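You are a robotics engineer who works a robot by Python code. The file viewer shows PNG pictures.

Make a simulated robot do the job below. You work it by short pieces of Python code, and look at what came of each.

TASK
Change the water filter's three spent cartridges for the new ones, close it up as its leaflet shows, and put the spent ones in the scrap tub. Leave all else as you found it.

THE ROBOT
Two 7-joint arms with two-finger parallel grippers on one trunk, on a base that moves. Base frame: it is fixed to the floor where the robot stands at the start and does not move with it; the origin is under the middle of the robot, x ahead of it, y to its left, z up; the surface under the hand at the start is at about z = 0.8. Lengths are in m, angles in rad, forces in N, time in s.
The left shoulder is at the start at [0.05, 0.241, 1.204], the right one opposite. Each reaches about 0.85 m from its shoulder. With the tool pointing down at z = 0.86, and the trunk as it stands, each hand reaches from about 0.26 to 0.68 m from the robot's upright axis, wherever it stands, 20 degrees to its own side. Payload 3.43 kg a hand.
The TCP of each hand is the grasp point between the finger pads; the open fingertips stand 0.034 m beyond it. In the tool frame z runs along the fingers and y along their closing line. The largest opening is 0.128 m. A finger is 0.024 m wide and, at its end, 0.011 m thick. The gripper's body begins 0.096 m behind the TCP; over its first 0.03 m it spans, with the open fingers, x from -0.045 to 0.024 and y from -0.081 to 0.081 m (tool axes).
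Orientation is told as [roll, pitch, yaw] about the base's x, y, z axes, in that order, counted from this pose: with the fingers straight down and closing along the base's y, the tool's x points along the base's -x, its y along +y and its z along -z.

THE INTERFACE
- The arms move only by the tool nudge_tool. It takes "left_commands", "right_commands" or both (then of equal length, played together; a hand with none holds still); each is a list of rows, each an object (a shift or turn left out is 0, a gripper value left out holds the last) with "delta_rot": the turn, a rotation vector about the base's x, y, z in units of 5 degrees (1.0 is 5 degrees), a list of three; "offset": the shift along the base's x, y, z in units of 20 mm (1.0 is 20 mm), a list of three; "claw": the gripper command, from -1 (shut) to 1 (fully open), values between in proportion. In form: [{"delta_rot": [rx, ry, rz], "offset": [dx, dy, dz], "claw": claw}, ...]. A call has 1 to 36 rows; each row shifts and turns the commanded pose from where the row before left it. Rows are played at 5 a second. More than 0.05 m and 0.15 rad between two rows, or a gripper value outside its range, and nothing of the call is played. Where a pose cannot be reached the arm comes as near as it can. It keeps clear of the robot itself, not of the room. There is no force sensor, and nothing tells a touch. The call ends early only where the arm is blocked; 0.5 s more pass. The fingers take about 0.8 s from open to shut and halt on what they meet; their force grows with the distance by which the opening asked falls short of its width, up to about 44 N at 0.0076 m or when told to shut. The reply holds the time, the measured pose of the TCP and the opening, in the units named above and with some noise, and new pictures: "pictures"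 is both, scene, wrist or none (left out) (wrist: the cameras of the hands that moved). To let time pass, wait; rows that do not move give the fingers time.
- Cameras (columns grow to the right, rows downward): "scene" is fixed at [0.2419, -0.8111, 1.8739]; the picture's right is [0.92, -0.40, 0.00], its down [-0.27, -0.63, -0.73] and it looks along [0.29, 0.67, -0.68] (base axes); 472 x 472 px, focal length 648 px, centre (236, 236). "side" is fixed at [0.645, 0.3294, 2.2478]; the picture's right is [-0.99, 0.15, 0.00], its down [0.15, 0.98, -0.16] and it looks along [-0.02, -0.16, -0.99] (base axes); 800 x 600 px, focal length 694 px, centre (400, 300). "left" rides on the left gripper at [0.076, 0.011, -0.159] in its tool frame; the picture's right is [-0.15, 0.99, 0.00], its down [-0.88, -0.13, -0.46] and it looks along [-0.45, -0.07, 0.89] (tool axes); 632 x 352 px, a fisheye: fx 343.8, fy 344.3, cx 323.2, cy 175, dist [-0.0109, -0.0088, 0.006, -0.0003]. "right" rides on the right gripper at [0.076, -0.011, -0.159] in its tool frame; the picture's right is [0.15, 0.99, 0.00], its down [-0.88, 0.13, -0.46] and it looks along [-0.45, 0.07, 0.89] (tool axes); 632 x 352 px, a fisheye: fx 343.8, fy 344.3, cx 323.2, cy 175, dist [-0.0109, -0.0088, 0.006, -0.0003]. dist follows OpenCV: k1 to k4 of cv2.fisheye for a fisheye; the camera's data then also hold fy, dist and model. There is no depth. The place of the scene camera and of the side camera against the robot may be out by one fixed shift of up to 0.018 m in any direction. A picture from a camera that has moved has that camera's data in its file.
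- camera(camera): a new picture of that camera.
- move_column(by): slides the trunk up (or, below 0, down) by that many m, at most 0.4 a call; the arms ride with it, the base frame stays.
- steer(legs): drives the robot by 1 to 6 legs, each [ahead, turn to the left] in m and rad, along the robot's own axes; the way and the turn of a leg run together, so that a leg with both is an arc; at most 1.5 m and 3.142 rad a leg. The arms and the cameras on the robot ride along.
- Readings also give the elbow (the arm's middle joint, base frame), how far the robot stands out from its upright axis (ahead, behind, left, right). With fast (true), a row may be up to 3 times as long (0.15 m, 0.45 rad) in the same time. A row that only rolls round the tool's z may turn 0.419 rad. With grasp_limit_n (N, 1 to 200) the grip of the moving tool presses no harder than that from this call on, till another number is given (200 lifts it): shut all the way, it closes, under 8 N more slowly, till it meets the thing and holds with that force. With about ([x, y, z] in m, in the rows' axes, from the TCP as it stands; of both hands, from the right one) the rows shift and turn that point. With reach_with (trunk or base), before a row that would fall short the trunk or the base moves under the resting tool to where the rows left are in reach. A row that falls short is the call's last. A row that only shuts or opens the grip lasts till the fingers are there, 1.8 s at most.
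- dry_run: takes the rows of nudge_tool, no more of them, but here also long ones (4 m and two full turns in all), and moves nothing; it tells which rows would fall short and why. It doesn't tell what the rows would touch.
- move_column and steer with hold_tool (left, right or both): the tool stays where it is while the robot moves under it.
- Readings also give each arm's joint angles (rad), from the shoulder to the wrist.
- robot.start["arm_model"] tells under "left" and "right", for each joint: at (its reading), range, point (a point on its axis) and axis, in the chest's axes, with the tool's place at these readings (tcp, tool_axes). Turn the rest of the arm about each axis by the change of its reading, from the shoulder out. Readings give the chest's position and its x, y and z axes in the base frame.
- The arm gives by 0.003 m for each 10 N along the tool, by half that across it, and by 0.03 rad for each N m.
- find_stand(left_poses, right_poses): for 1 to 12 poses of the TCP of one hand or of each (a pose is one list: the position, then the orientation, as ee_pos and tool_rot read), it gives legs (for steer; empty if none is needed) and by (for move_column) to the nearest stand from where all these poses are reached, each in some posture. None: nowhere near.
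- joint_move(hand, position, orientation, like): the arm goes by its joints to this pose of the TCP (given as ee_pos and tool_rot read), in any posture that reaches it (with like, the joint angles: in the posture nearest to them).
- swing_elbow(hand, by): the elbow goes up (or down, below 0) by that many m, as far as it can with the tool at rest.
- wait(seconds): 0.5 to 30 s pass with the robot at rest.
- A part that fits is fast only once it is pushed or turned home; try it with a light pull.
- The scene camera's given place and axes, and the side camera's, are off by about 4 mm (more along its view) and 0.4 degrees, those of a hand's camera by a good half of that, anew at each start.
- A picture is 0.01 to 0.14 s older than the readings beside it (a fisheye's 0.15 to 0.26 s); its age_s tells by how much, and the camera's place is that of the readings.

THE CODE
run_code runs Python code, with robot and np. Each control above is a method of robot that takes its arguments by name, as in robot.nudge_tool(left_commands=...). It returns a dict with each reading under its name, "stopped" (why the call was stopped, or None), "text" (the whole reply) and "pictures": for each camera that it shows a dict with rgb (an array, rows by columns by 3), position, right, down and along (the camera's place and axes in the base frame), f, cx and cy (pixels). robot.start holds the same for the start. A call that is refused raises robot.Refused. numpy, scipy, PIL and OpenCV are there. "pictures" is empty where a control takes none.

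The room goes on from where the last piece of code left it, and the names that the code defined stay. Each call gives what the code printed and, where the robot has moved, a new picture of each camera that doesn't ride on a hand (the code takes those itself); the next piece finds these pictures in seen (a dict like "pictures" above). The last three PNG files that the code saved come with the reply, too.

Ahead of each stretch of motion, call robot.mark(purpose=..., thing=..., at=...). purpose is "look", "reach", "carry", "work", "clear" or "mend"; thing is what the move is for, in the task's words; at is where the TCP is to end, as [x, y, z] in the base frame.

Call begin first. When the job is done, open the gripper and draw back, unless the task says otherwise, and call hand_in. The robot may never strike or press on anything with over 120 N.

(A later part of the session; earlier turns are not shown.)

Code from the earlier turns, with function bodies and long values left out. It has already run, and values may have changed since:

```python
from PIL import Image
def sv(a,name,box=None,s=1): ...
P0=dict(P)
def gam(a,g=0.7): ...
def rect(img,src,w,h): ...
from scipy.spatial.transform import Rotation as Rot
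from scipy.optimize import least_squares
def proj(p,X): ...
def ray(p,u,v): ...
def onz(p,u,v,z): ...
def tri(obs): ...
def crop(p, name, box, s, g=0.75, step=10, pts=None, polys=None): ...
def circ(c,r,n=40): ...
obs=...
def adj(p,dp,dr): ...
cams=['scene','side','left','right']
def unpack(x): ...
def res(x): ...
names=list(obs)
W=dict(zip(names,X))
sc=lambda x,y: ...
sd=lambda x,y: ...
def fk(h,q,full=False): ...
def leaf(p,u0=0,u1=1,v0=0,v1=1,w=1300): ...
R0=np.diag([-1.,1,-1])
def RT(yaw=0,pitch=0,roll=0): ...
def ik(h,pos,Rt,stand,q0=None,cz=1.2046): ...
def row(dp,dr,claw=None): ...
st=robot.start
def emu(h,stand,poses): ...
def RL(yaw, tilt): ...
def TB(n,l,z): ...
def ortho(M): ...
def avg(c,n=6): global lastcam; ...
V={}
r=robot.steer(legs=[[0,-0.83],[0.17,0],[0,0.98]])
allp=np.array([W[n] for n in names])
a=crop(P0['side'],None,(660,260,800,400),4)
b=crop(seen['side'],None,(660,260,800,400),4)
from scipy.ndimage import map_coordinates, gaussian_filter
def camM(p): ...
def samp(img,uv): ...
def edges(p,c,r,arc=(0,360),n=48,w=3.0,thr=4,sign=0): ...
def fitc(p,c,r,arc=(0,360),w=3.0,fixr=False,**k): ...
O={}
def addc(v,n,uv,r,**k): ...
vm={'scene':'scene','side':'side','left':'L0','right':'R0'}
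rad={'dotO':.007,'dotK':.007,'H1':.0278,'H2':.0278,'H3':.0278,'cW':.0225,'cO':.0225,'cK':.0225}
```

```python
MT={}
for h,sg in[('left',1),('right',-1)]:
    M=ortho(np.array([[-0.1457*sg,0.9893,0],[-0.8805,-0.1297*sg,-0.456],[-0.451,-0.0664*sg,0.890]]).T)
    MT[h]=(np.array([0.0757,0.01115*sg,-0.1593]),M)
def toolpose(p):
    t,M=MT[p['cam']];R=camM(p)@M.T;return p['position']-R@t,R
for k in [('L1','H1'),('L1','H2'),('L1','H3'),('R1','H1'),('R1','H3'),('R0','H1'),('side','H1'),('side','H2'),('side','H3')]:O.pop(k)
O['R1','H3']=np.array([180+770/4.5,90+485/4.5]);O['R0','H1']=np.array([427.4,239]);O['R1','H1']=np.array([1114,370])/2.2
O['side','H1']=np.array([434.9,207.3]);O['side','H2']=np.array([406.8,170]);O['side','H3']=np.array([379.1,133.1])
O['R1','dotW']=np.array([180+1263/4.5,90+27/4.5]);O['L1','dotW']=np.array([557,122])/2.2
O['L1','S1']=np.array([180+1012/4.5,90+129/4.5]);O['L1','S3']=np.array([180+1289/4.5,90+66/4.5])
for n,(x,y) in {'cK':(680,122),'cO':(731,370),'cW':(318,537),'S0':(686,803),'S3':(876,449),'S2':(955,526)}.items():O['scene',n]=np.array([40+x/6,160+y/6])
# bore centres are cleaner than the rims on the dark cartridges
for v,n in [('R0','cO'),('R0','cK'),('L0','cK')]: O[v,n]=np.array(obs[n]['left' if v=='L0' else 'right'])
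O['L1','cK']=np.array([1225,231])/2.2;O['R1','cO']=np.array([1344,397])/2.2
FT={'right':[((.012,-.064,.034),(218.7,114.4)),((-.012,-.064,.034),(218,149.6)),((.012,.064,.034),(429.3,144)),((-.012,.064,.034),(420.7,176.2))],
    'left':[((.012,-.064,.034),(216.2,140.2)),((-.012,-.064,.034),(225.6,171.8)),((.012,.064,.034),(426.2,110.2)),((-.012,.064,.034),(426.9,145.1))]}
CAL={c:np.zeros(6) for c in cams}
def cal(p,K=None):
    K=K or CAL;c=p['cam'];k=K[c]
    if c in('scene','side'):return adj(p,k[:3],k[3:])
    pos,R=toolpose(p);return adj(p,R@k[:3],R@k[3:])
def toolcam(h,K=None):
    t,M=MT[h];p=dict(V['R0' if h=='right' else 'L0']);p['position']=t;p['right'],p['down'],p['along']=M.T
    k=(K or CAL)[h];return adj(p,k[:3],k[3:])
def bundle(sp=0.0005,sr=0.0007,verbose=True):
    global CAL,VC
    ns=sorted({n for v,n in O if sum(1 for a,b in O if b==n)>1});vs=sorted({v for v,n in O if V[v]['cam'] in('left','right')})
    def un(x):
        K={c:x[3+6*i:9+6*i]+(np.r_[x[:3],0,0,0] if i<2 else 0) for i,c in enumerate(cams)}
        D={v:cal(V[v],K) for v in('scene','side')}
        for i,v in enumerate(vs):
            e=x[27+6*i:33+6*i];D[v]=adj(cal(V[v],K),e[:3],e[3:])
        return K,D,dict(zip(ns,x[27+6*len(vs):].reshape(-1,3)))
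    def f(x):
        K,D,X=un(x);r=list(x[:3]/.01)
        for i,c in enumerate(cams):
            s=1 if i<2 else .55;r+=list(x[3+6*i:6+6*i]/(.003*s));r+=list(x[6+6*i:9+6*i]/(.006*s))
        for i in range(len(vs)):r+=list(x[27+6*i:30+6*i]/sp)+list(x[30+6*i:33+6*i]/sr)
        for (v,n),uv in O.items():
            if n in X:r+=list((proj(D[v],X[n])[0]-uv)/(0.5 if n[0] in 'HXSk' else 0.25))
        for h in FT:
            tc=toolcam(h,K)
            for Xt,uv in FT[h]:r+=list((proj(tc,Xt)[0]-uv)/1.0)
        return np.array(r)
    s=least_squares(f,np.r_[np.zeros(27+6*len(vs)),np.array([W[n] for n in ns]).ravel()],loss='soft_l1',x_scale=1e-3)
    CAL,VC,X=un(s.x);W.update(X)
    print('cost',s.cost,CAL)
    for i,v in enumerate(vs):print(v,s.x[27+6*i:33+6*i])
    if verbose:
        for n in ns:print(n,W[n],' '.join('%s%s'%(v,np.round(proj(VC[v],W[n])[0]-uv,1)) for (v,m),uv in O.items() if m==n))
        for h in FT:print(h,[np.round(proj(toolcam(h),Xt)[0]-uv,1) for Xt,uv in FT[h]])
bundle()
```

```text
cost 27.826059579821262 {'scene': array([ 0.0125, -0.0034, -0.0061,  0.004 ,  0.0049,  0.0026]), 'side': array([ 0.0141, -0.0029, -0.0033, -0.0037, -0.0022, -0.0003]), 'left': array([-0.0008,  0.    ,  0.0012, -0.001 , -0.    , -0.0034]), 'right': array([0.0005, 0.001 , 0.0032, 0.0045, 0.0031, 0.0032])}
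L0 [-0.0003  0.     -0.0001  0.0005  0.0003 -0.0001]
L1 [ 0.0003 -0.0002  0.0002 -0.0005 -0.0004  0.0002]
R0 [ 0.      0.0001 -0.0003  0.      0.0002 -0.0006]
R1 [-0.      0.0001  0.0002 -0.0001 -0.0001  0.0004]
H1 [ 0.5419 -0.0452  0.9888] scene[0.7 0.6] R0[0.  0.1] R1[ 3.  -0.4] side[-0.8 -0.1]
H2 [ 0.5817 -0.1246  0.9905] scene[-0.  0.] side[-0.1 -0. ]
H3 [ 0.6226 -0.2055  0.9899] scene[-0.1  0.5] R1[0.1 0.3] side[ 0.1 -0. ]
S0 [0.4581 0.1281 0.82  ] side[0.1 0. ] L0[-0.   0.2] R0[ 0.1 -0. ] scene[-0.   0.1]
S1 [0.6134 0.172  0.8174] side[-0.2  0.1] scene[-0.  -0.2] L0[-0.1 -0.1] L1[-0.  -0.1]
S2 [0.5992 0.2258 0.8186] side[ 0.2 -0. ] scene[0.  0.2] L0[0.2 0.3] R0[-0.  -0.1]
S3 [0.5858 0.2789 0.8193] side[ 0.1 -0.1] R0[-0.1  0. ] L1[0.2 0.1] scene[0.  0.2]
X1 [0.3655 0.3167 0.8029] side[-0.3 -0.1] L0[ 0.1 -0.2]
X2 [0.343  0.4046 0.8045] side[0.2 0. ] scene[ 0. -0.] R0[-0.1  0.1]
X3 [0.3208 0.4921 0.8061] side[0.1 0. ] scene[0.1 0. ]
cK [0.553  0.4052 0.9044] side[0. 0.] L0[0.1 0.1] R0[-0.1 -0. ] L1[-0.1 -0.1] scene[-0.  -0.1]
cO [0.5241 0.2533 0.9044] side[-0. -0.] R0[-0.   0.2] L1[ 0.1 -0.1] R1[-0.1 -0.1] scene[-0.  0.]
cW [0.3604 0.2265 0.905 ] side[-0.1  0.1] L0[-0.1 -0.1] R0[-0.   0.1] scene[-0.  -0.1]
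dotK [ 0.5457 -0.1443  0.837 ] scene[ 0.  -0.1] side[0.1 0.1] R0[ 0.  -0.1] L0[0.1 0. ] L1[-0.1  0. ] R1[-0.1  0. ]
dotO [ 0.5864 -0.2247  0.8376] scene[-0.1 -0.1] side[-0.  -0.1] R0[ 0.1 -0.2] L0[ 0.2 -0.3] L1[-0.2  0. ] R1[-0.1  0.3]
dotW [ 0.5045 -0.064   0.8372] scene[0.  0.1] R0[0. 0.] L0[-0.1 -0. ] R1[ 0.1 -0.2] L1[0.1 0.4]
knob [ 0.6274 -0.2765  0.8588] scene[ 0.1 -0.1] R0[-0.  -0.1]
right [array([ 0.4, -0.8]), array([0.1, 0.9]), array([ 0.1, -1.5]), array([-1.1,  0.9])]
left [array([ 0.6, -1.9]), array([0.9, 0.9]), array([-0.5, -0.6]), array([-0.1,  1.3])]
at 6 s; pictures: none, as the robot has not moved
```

```python
from scipy.spatial.transform import Slerp
CMD={};CLAW={'left':1.0,'right':1.0};LOG=[]
for h,k in[('left','L1'),('right','R1')]:
    CMD[h]=toolpose(V[k]);print(h,CMD[h][0],r[h+'_ee_pos'],Rot.from_matrix(CMD[h][1]@R0.T).as_euler('xyz'))
def cl(w): return float(np.clip(2*w/0.128-1,-1,1))
def plan(h,wps,v=0.22,w=0.65,acc=0.45,blend=0.04,claw=None,cspan=(0,.7),vend=None,dend=0.02,vstart=None,dstart=0.02):
    p0,Ra=CMD[h];Ps=[p0];Rs=[Ra]
    for wp in wps:
        Ps.append(np.array(wp[0],float));Rs.append(Rs[-1] if wp[1] is None else wp[1])
    rv=[Rot.from_matrix(R@Ra.T).as_rotvec()*(v/w) for R in Rs]
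    Q=np.c_[np.array(Ps),np.array(rv)]
    nrm=lambda d:np.maximum(np.linalg.norm(d[...,:3],axis=-1),np.linalg.norm(d[...,3:],axis=-1))
    pts=[Q[0]];bl=blend if np.ndim(blend) else [blend]*len(Q)
    for i in range(1,len(Q)-1):
        a=Q[i-1]-Q[i];b=Q[i+1]-Q[i];la=nrm(a);lb=nrm(b)
        A=Q[i]+a*min(bl[i-1]/la,.5 if i>1 else .95);B=Q[i]+b*min(bl[i-1]/lb,.5 if i<len(Q)-2 else .95)
        pts+=list(np.linspace(pts[-1],A,40)[1:])
        pts+=[(1-t)**2*A+2*t*(1-t)*Q[i]+t*t*B for t in np.linspace(0,1,30)[1:]]
    pts+=list(np.linspace(pts[-1],Q[-1],80)[1:]);pts=np.array(pts)
    ds=nrm(np.diff(pts,axis=0));keep=np.r_[True,ds>1e-9];pts=pts[keep];ds=nrm(np.diff(pts,axis=0));s=np.r_[0,np.cumsum(ds)]
    vm=np.full(len(s),v);d=np.diff(pts[:,:3],axis=0)/ds[:,None]
    kap=np.linalg.norm(np.diff(d,axis=0),axis=1)/(.5*(ds[1:]+ds[:-1]))
    vm[1:-1]=np.minimum(v,np.maximum(np.sqrt(acc/np.maximum(kap,1e-6)),0.06))
    if vend:vm[s>=s[-1]-dend]=np.minimum(vm[s>=s[-1]-dend],vend)
    if vstart:vm[s<=dstart]=np.minimum(vm[s<=dstart],vstart)
    vm[0]=vm[-1]=0.004
    for i in range(1,len(s)):vm[i]=min(vm[i],np.sqrt(vm[i-1]**2+2*acc*ds[i-1]))
    for i in range(len(s)-2,-1,-1):vm[i]=min(vm[i],np.sqrt(vm[i+1]**2+2*acc*ds[i]))
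    t=np.r_[0,np.cumsum(ds/(.5*(vm[1:]+vm[:-1])))];n=max(1,int(np.ceil(t[-1]/.2)))
    tt=np.linspace(0,t[-1],n+1)[1:];out=[]
    for k,x in enumerate(tt):
        q=np.array([np.interp(x,t,pts[:,j]) for j in range(6)])
        c=CLAW[h] if claw is None else CLAW[h]+(claw-CLAW[h])*np.clip(((k+1)/n-cspan[0])/(cspan[1]-cspan[0]),0,1)
        out.append((q[:3],Rot.from_rotvec(q[3:]*w/v).as_matrix()@Ra,c))
    return out
def torows(h,tr):
    p,R=CMD[h];rows=[]
    for q,Q,c in tr:
        rows.append(row(q-p,Rot.from_matrix(Q@R.T).as_rotvec(),c));p,R=q,Q
    return rows
def play(left=None,right=None,dry=True,**kw):
    global last
    T={h:list(t) for h,t in[('left',left),('right',right)] if t};n=max(map(len,T.values()))
    for h in T:T[h]+=[T[h][-1]]*(n-len(T[h]))
    assert n<=36,n
    a={h+'_commands':torows(h,T[h]) for h in T}
    if dry:
        d=robot.dry_run(**a)
        if 'every row is in reach' not in d['text']:raise RuntimeError(d['text'])
    last=robot.nudge_tool(**a,**kw)
    for h in T:
        CMD[h]=(T[h][-1][0],T[h][-1][1]);CLAW[h]=T[h][-1][2]
        e=np.array(last[h+'_ee_pos'])-CMD[h][0];er=Rot.from_matrix(RT(*last[h+'_tool_rot'][::-1])@CMD[h][1].T).as_rotvec()
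        print(h,'n',n,'t',last['time_s'],'cmd',CMD[h][0],'err mm',np.round(e*1e3,1),'mrad',np.round(er*1e3),'open',last[h+'_opening'],'elbow',last[h+'_elbow'],'chest z',last['chest position'][2])
    if last['stopped']:raise RuntimeError('stopped: '+str(last['stopped']))
    return last
def grip(h,c,**kw):
    return play(**{h:[(CMD[h][0],CMD[h][1],c)]},dry=False,**kw)
def look(h,key=None,n=4):
    p=avg(h,n);pos,R=toolpose(p)
    print('  cam tool pose',pos,'-cmd mm',np.round((pos-CMD[h][0])*1e3,1),'mrad',np.round(Rot.from_matrix(R@CMD[h][1].T).as_rotvec()*1e3,1))
    if key:V[key]=p
    return cal(p)
nF=np.array([np.cos(np.radians(27)),np.sin(np.radians(27)),0]);lF=np.array([-nF[1],nF[0],0])
H=[np.array([0.5817,-0.1249,0])+lF*0.09*k for k in(1,0,-1)]
def at(p,z): return np.array([p[0],p[1],z])
RF=RL(27,0)
robot.mark(purpose='reach',thing='third housing of the water filter',at=list(at(H[2],0.982)))
play(right=plan('right',[(at(H[2],1.10),RF),(at(H[2],1.035),RF)],claw=cl(0.076)))
p=look('right','R2')
crop(p,'a.png',(130,0,530,280),3.4,polys=[circ(at(q,0.99),.028) for q in H]+[circ(at(q,0.8375),.029) for q in H],pts=[W['dotO'],W['dotK'],W['dotW']])
```

```text
left [0.5187 0.039  1.1883] [0.5199, 0.0374, 1.1879] [ 0.0003 -0.0011  0.1266]
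right [ 0.529  -0.2611  1.1388] [0.5287, -0.2616, 1.1383] [ 0.0012 -0.0003  0.1242]
right n 7 t 8.1 cmd [ 0.6226 -0.2051  1.035 ] err mm [1.8 1.6 0.1] mrad [ 3.  1. -1.] open 0.0757 elbow [0.4824, -0.4653, 1.2402] chest z 1.2062
  cam tool pose [ 0.6234 -0.2046  1.0347] -cmd mm [ 0.8  0.5 -0.3] mrad [0.  2.9 1.3]
at 8 s; pictures: scene, side, a.png
```

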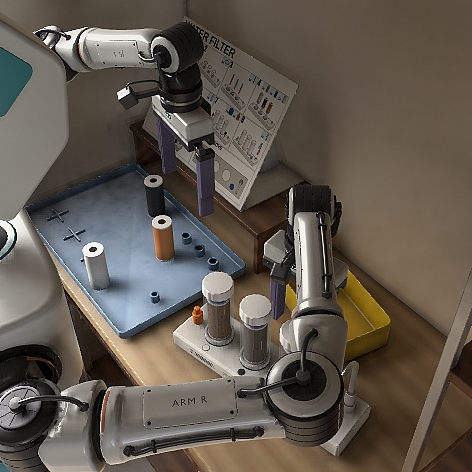

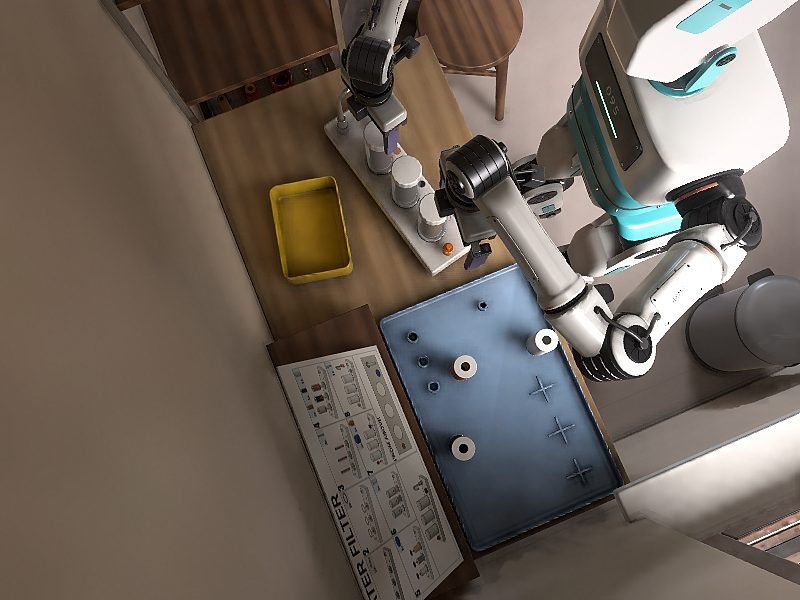

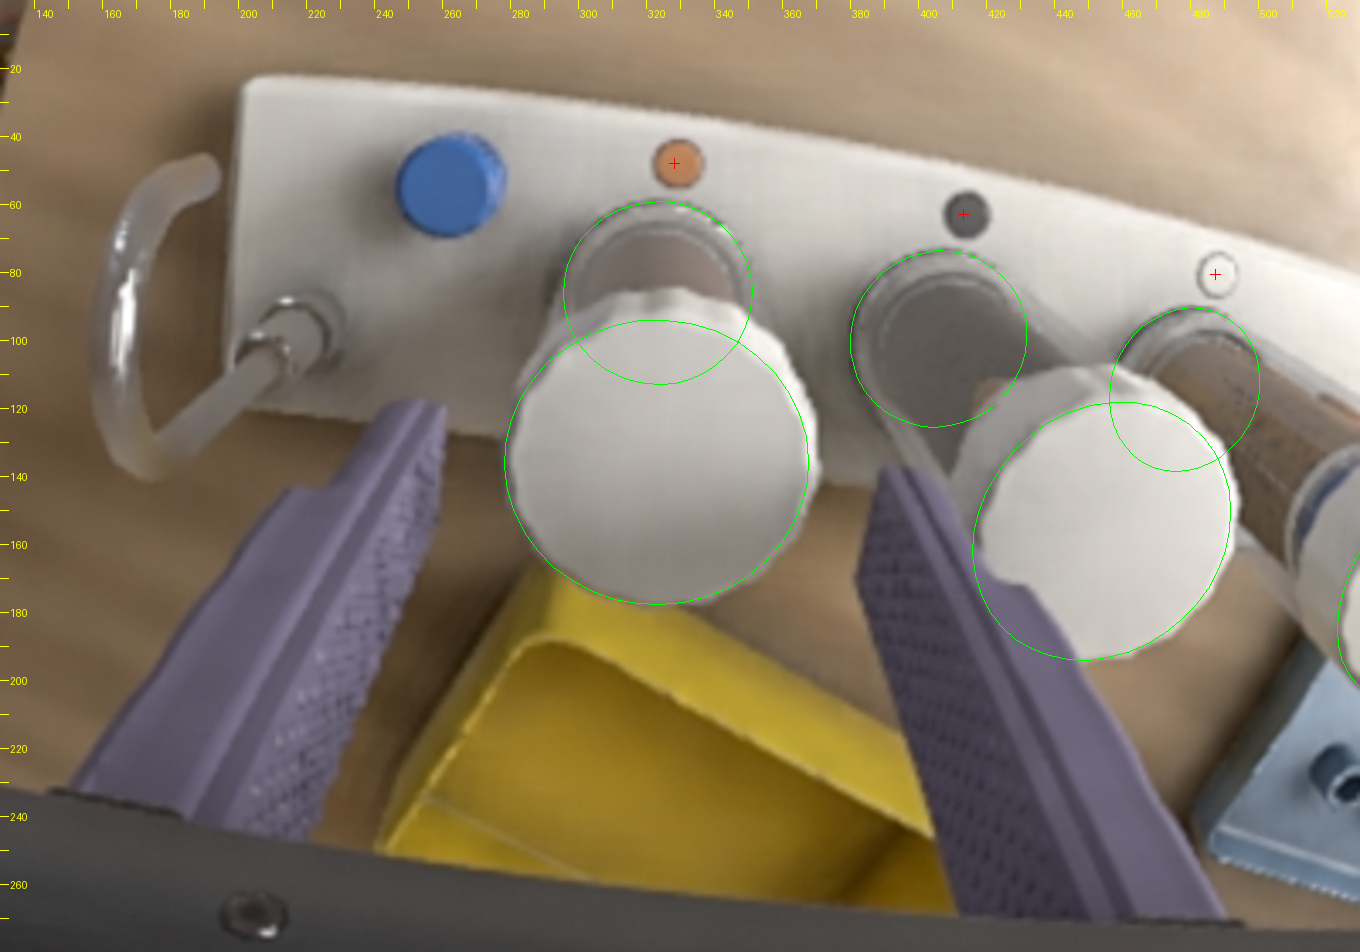

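```python
for n,uv in {'dotO':(679,163),'dotK':(967,214)}.items(): addc('R2',n,np.array(uv)/3.4+[130,0],0.0075,w=2)
O['R2','dotW']=np.array([130+1218/3.4,275/3.4])
FT['right']+=[((.012,-.038,.034),(261.0,118.8)),((.012,.038,.034),(388.8,137.6)),((-.012,.038,.034),(380.9,171.2))]
O.pop(('R1','H1'))
bundle(verbose=False);print(W['dotO'],W['dotK'],W['dotW'],W['H1'],W['H2'],W['H3'])
p=cal(V['R2']);pos,R=toolpose(V['R2'])
c,rr,e,m=fitc(p,at(H[2],.990),.0283,arc=(-75,130),w=4)
print(c,rr,e,m,'tool',R.T@(c-pos))
for Xt,uv in FT['right']:
    tc=toolcam('right');d=ray(tc,*uv);print(Xt,tc['position']+d*(0.034-tc['position'][2])/d[2])
crop(p,'a.png',(230,40,410,190),7,polys=[circ(c,rr)])
```

```text
R2 dotO [329.58  48.3 ] [-0.1  0.4] r 0.0080 e 0.11 n 48
R2 dotK [414.43  63.34] [0.  0.4] r 0.0077 e 0.12 n 48
cost 23.45274358753342 {'scene': array([ 0.0113, -0.0028, -0.0065,  0.0042,  0.0043,  0.0026]), 'side': array([ 0.0125, -0.0036, -0.0037, -0.0032, -0.0027, -0.0003]), 'left': array([-0.0008, -0.0001,  0.0009, -0.0015,  0.001 , -0.0036]), 'right': array([0.0004, 0.0009, 0.0032, 0.0037, 0.0042, 0.0029])}
L0 [-0.0004  0.     -0.0001  0.0004  0.0003 -0.0001]
L1 [ 0.0002 -0.0002  0.0001 -0.0004 -0.0003  0.0002]
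R0 [-0.      0.0002 -0.0003  0.0001  0.0001 -0.0004]
R1 [-0.      0.0003  0.0001  0.     -0.      0.0005]
R2 [ 0.0001 -0.0004  0.0001 -0.0002 -0.0001 -0.0001]
[ 0.5856 -0.2241  0.838 ] [ 0.5449 -0.144   0.8374] [ 0.5038 -0.0638  0.8376] [ 0.54   -0.0451  0.9905] [ 0.5809 -0.1242  0.9909] [ 0.6217 -0.2052  0.9904]
[ 0.6216 -0.2038  0.99  ] 0.02820865063737973 0.4658004880145118 47 tool [0.0011 0.0015 0.0447]
(0.012, -0.064, 0.034) [ 0.0116 -0.0642  0.034 ]
(-0.012, -0.064, 0.034) [-0.0112 -0.064   0.034 ]
(0.012, 0.064, 0.034) [0.0112 0.0642 0.034 ]
(-0.012, 0.064, 0.034) [-0.0111  0.0646  0.034 ]
(0.012, -0.038, 0.034) [ 0.0119 -0.0383  0.034 ]
(0.012, 0.038, 0.034) [0.0111 0.0381 0.034 ]
(-0.012, 0.038, 0.034) [-0.0114  0.038   0.034 ]
at 8 s; pictures: a.png
```

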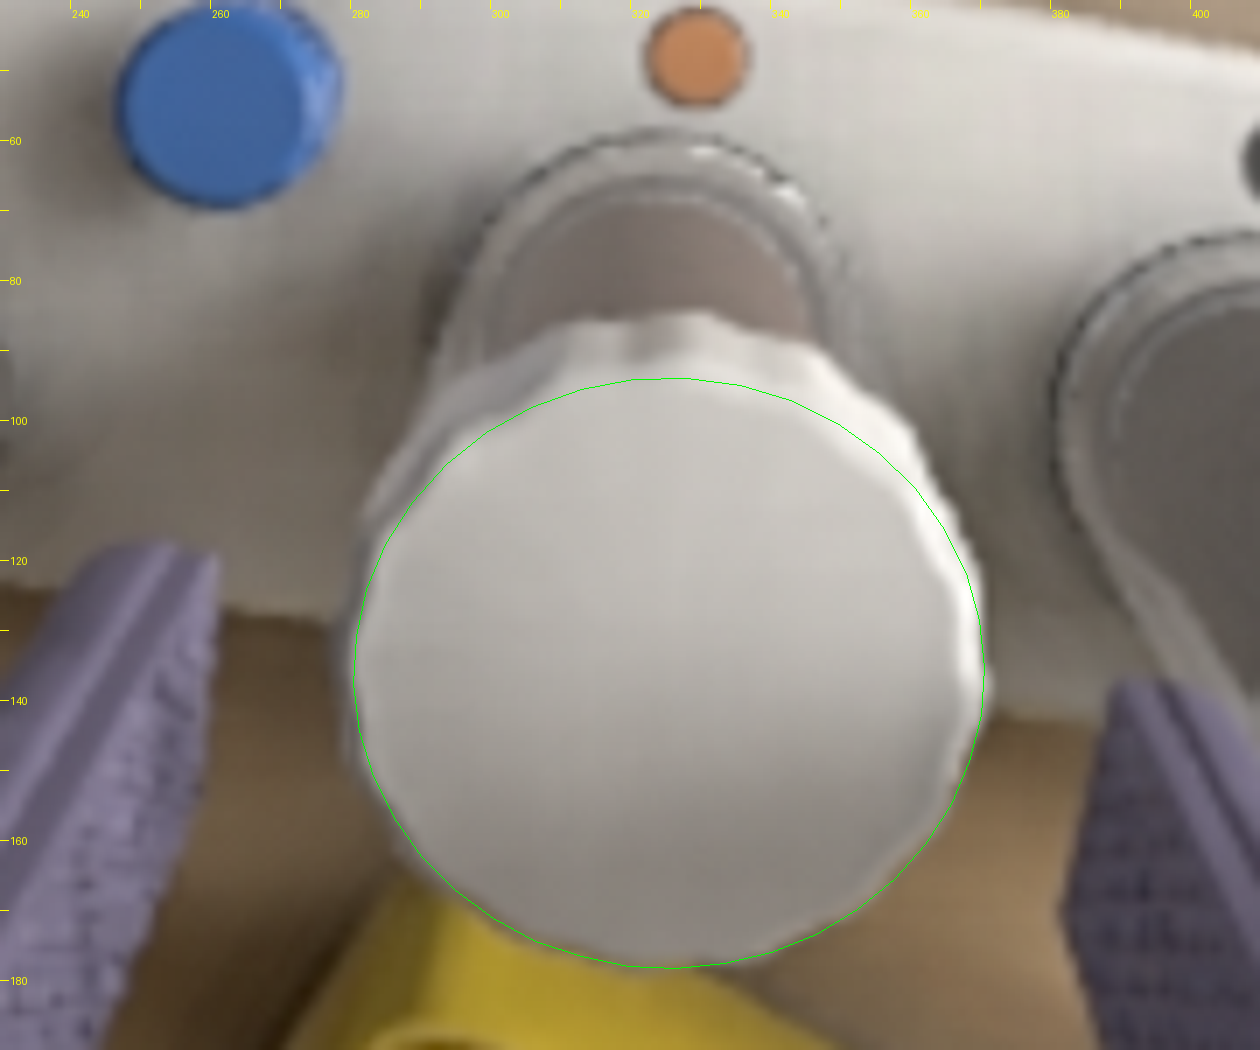

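```python
tc=toolcam('right')
for uv in[(130+288/3.4,490/3.4),(130+333/3.4,484/3.4),(130+385/3.4,405/3.4),(130+150/3.4,660/3.4)]:
    d=ray(tc,*uv);print(tc['position']+d*(0.012-tc['position'][0])/d[0])
G={}
g=at(CMD['right'][0]+RF@[0.0008,0.0011,0],0.984)
play(right=plan('right',[(g,RF)],claw=cl(0.070),cspan=(0,.3),v=0.12))
p=look('right','R3')
grip('right',-1)
p2=look('right','R4');G['H3']=CMD['right'][0].copy()
Image.fromarray(np.vstack([crop(p,None,(130,0,530,260),2.6),crop(p2,None,(130,0,530,260),2.6)])).save('a.png')
V['L2']=avg('left');V['side_a']=avg('side');V['scene_a']=avg('scene')
```

```text
[ 0.012  -0.053  -0.0109]
[ 0.012  -0.0475 -0.0069]
[ 0.012  -0.048   0.0294]
[ 0.012  -0.0545 -0.0583]
right n 4 t 9.4 cmd [ 0.6213 -0.2045  0.984 ] err mm [ 0.5 -0.3 -0.5] mrad [ 3.  1. -1.] open 0.0699 elbow [0.4804, -0.4683, 1.2192] chest z 1.2021
  cam tool pose [ 0.6215 -0.2052  0.9816] -cmd mm [ 0.1 -0.7 -2.4] mrad [0.1 2.8 1.2]
right n 1 t 10.6 cmd [ 0.6213 -0.2045  0.984 ] err mm [ 0.7 -0.6 -0.6] mrad [ 1.  0. -1.] open 0.058 elbow [0.4804, -0.4683, 1.2192] chest z 1.2021
  cam tool pose [ 0.6217 -0.2055  0.9816] -cmd mm [ 0.3 -1.  -2.4] mrad [-1.1  2.4  0.9]
at 11 s; pictures: scene, side, a.png
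```

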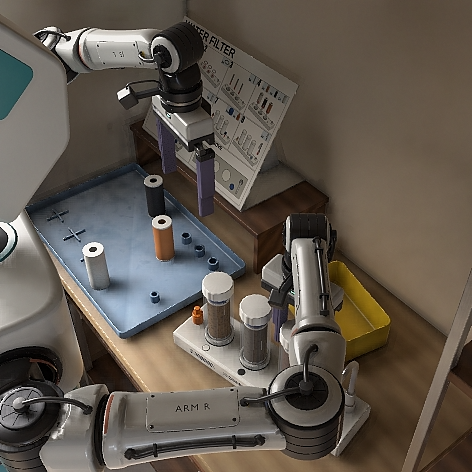

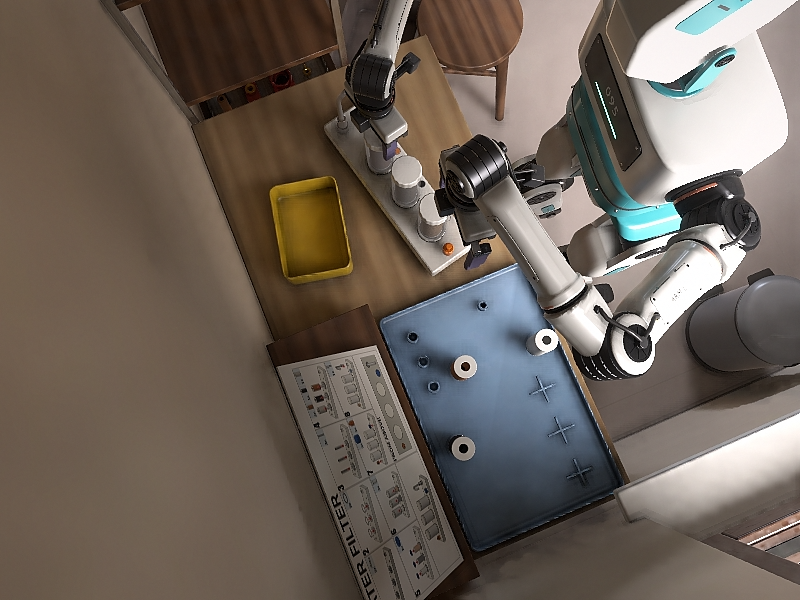

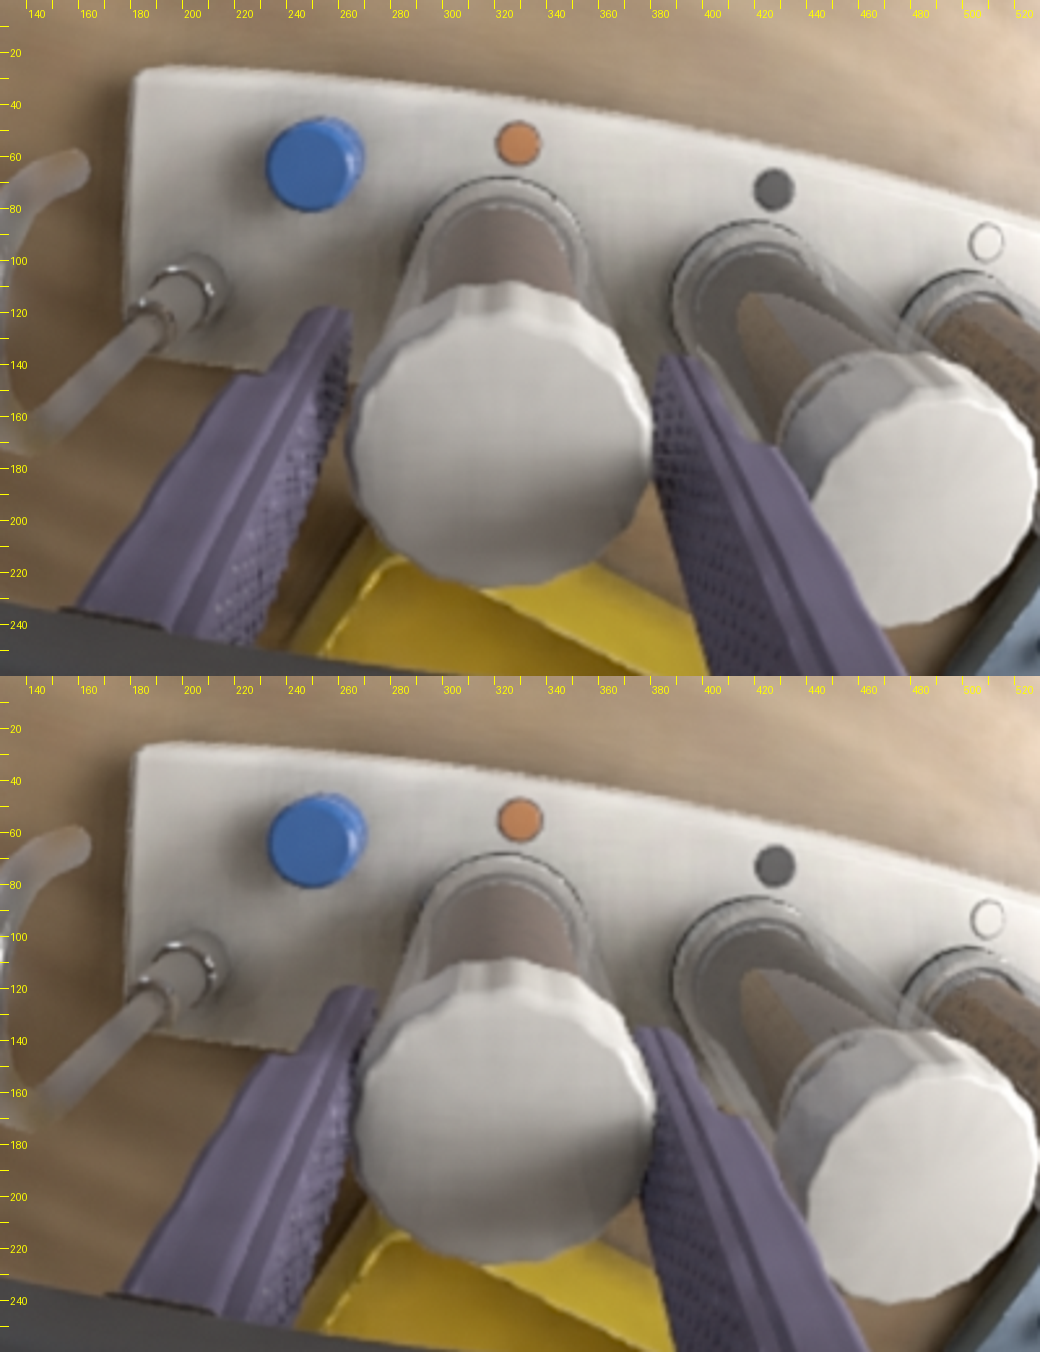

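```python
robot.mark(purpose='work',thing='third housing: pull it off',at=list(at(g,1.125)))
play(right=plan('right',[(g+[0,0,0.008],RF)],v=0.015))
p3=look('right','R5')
Image.fromarray(np.vstack([crop(p2,None,(130,0,530,260),2.6),crop(p3,None,(130,0,530,260),2.6)])).save('a.png')
s2=avg('scene');l2=avg('left')
Image.fromarray(np.vstack([np.hstack([crop(V['scene_a'],None,(160,260,400,470),2.6),crop(s2,None,(160,260,400,470),2.6)]),np.hstack([crop(V['L2'],None,(90,10,330,220),2.6),crop(l2,None,(90,10,330,220),2.6)])])).save('b.png')
```

```text
right n 3 t 11.4 cmd [ 0.6213 -0.2045  0.992 ] err mm [ 0.7 -0.6 -8.6] mrad [ 1.  0. -1.] open 0.058 elbow [0.4806, -0.4702, 1.2179] chest z 1.2021
  cam tool pose [ 0.6216 -0.2055  0.9816] -cmd mm [  0.3  -1.1 -10.4] mrad [-1.2  2.6  0.9]
at 11 s; pictures: scene, side, a.png, b.png
```

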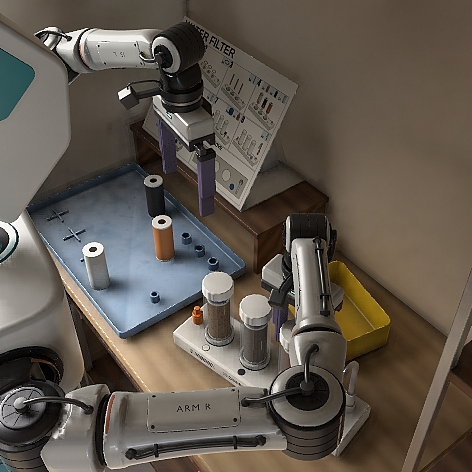

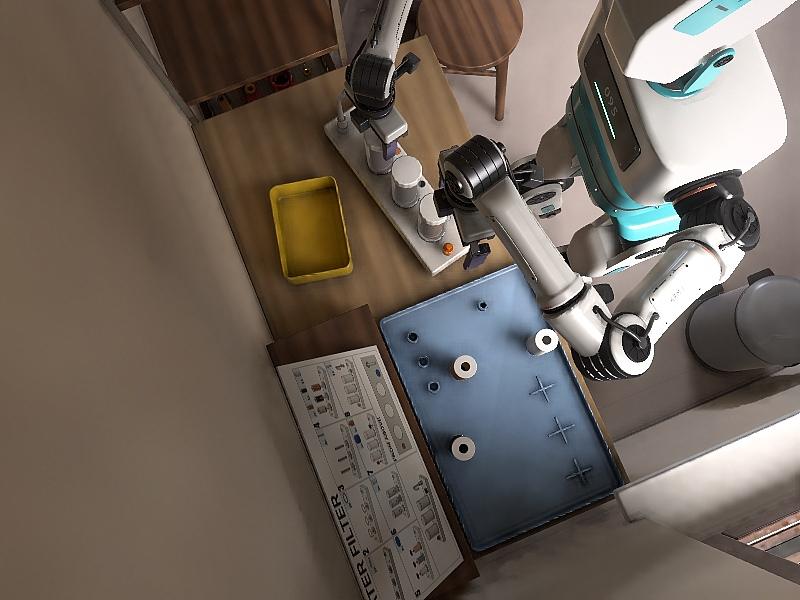

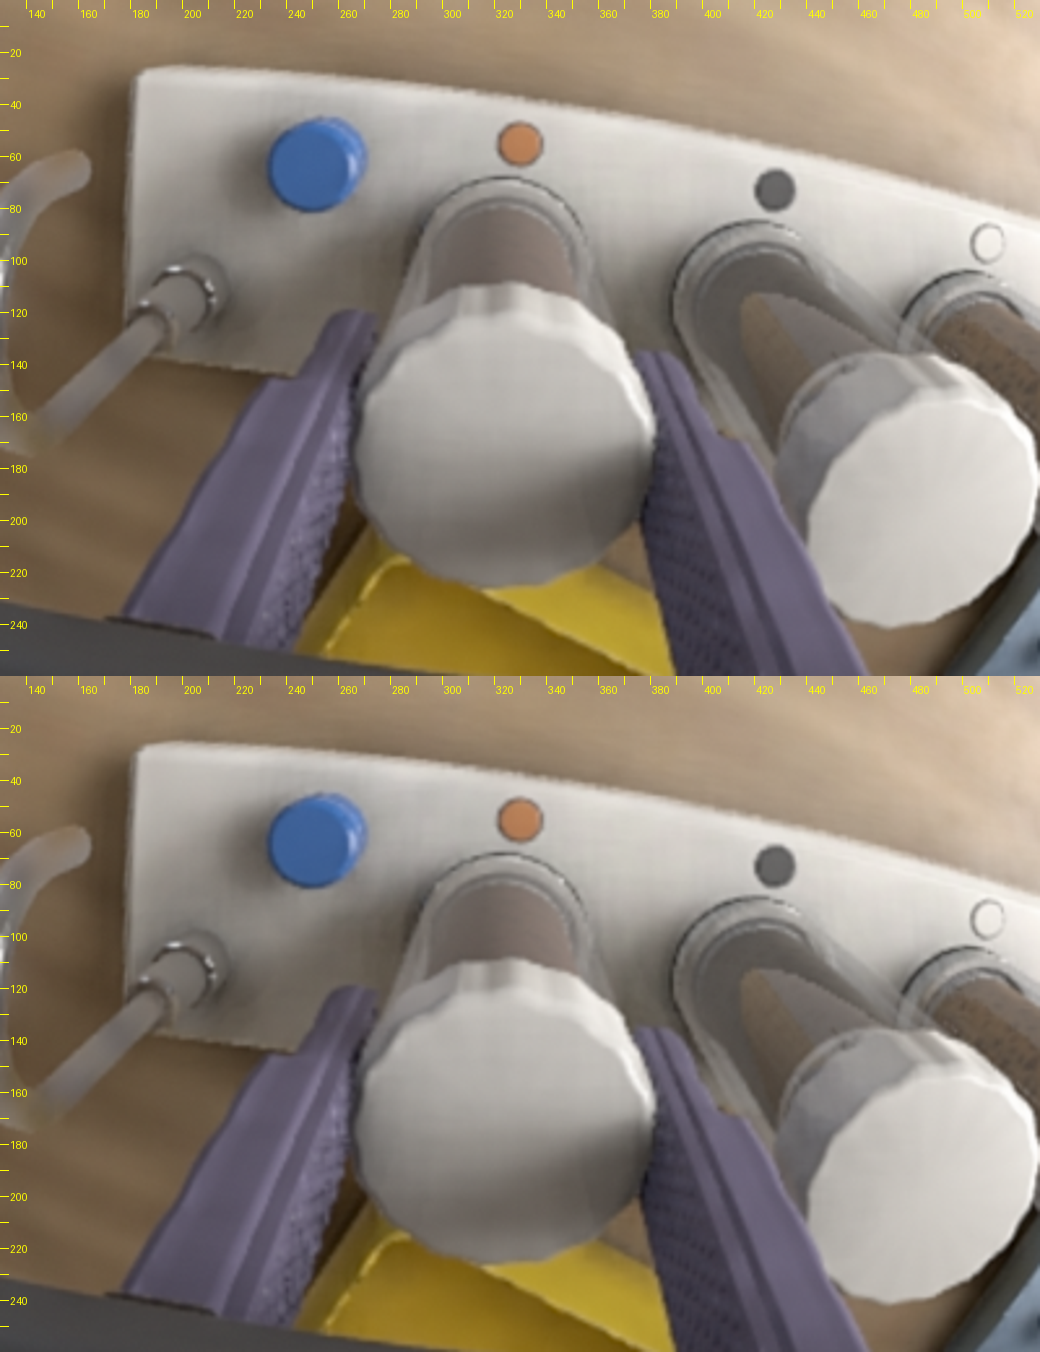

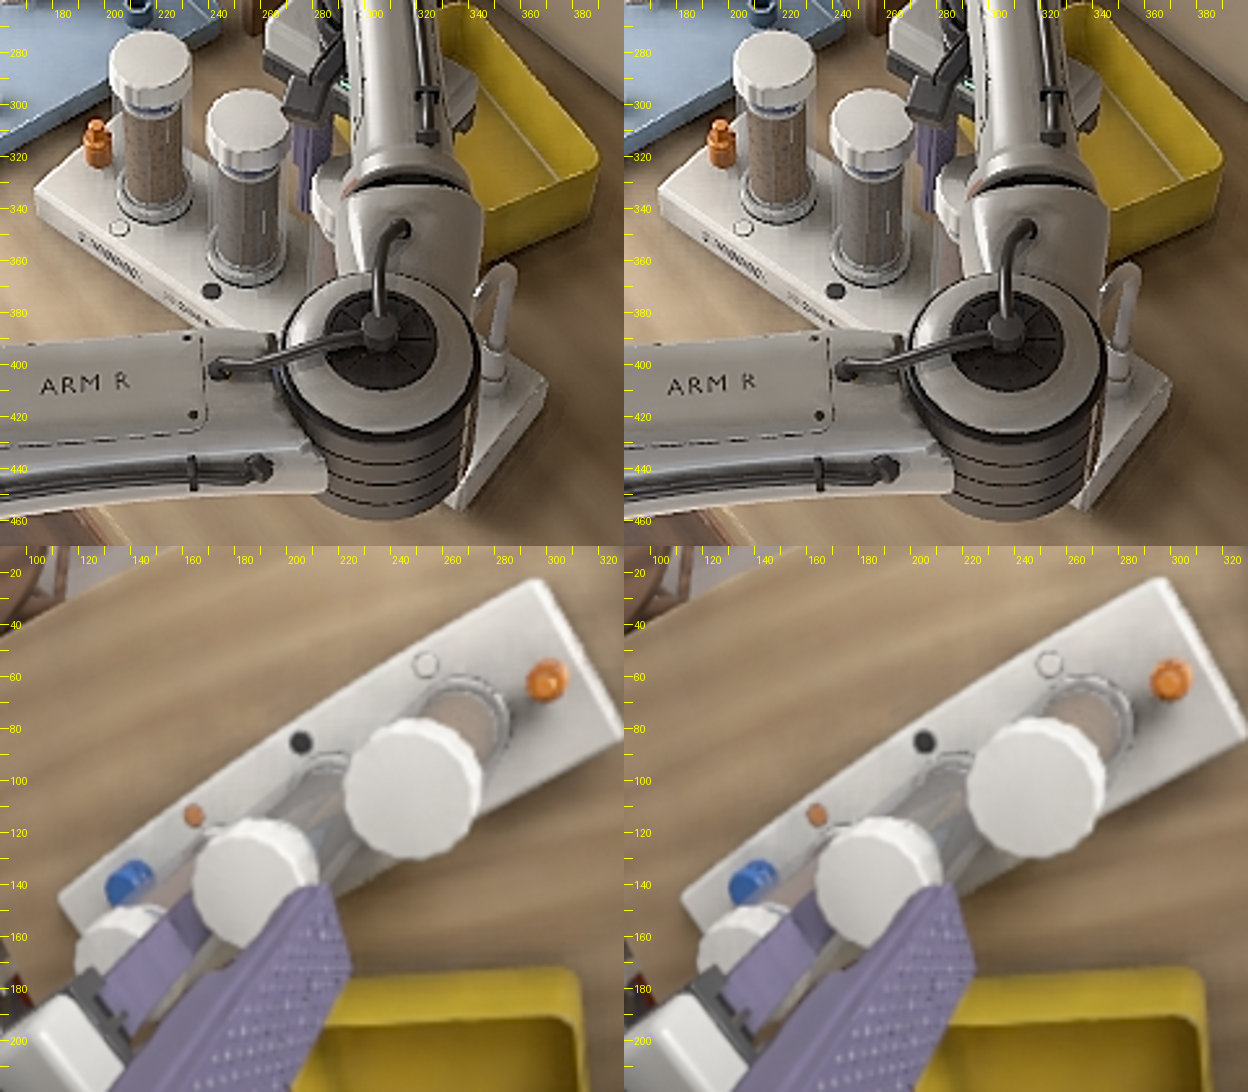

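```python
l2=avg('left',12)
sv(np.clip(leaf(cal(l2),0,0.6,0,0.9,1200)*2.1,0,255),'a.png')
p3=avg('right',12)
a=crop(p3,None,(280,55,540,150),5,g=1.3)
b=crop(V['R0'],None,(260,150,430,215),7.647,g=1.3)
Image.fromarray(np.vstack([np.array(a)[:,:1299],np.array(b)[:,:1299]])).save('b.png')
```

```text
at 11 s; pictures: a.png, b.png
```

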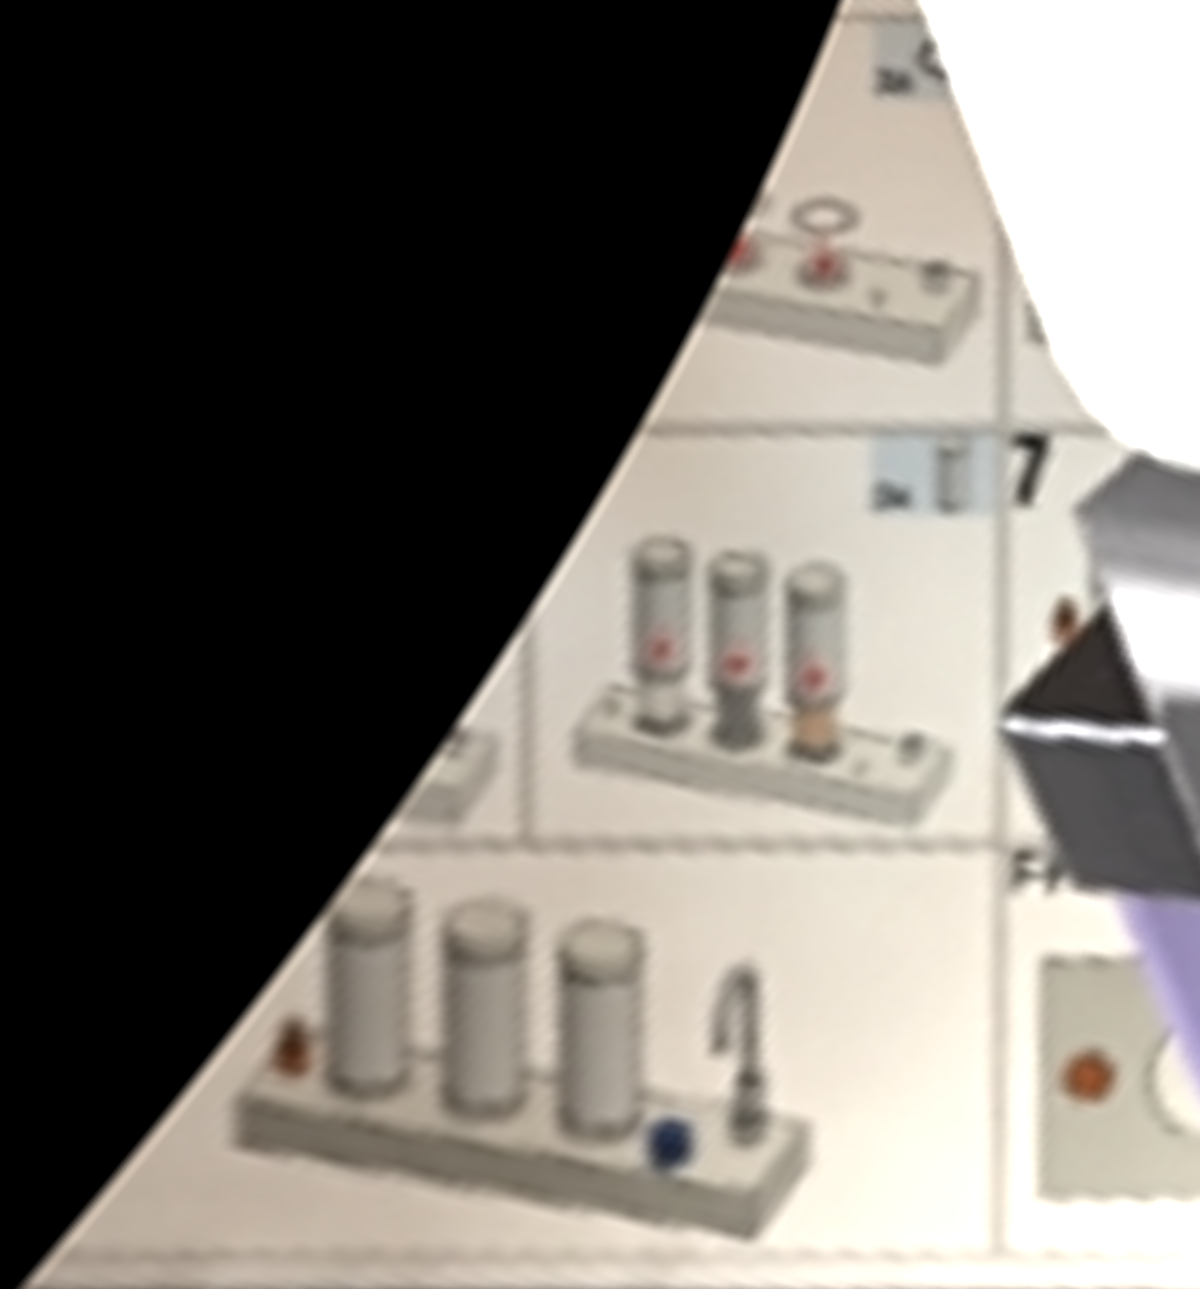

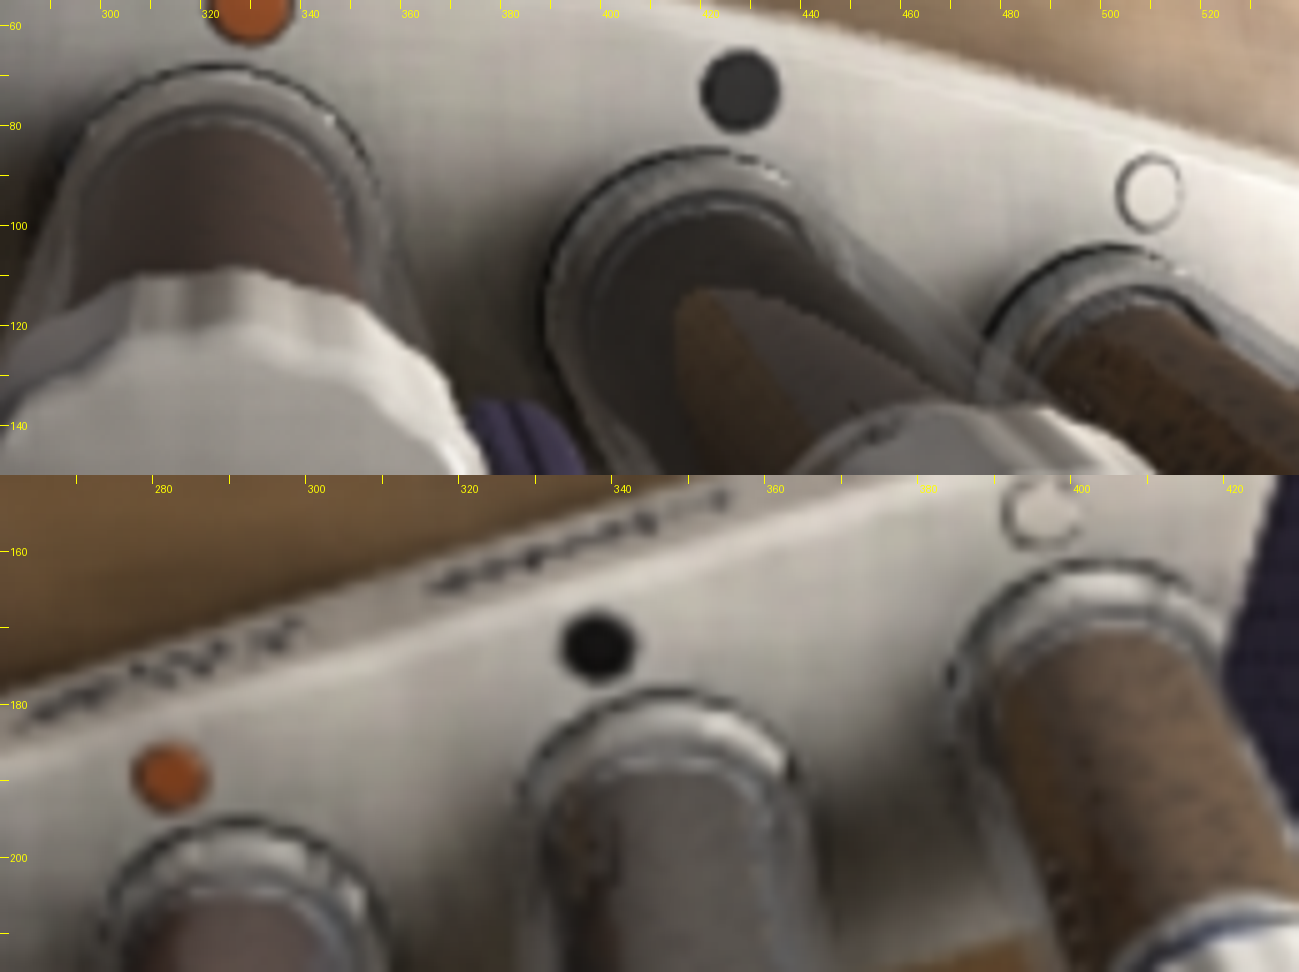

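```python
play(right=plan('right',[(g+[0,0,0.012],RF)],v=0.012))
p3=look('right','R5')
Image.fromarray(np.vstack([crop(p2,None,(130,0,530,260),2.6),crop(p3,None,(130,0,530,260),2.6)])).save('a.png')
```

```text
right n 2 t 12.3 cmd [ 0.6213 -0.2045  0.996 ] err mm [  1.7   1.7 -10.1] mrad [-12.  -5.   1.] open 0.0583 elbow [0.4814, -0.4694, 1.2213] chest z 1.2024
  cam tool pose [ 0.6222 -0.2046  0.9862] -cmd mm [ 0.9 -0.1 -9.8] mrad [-14.2  -4.6   2.6]
at 12 s; pictures: scene, side, a.png
```

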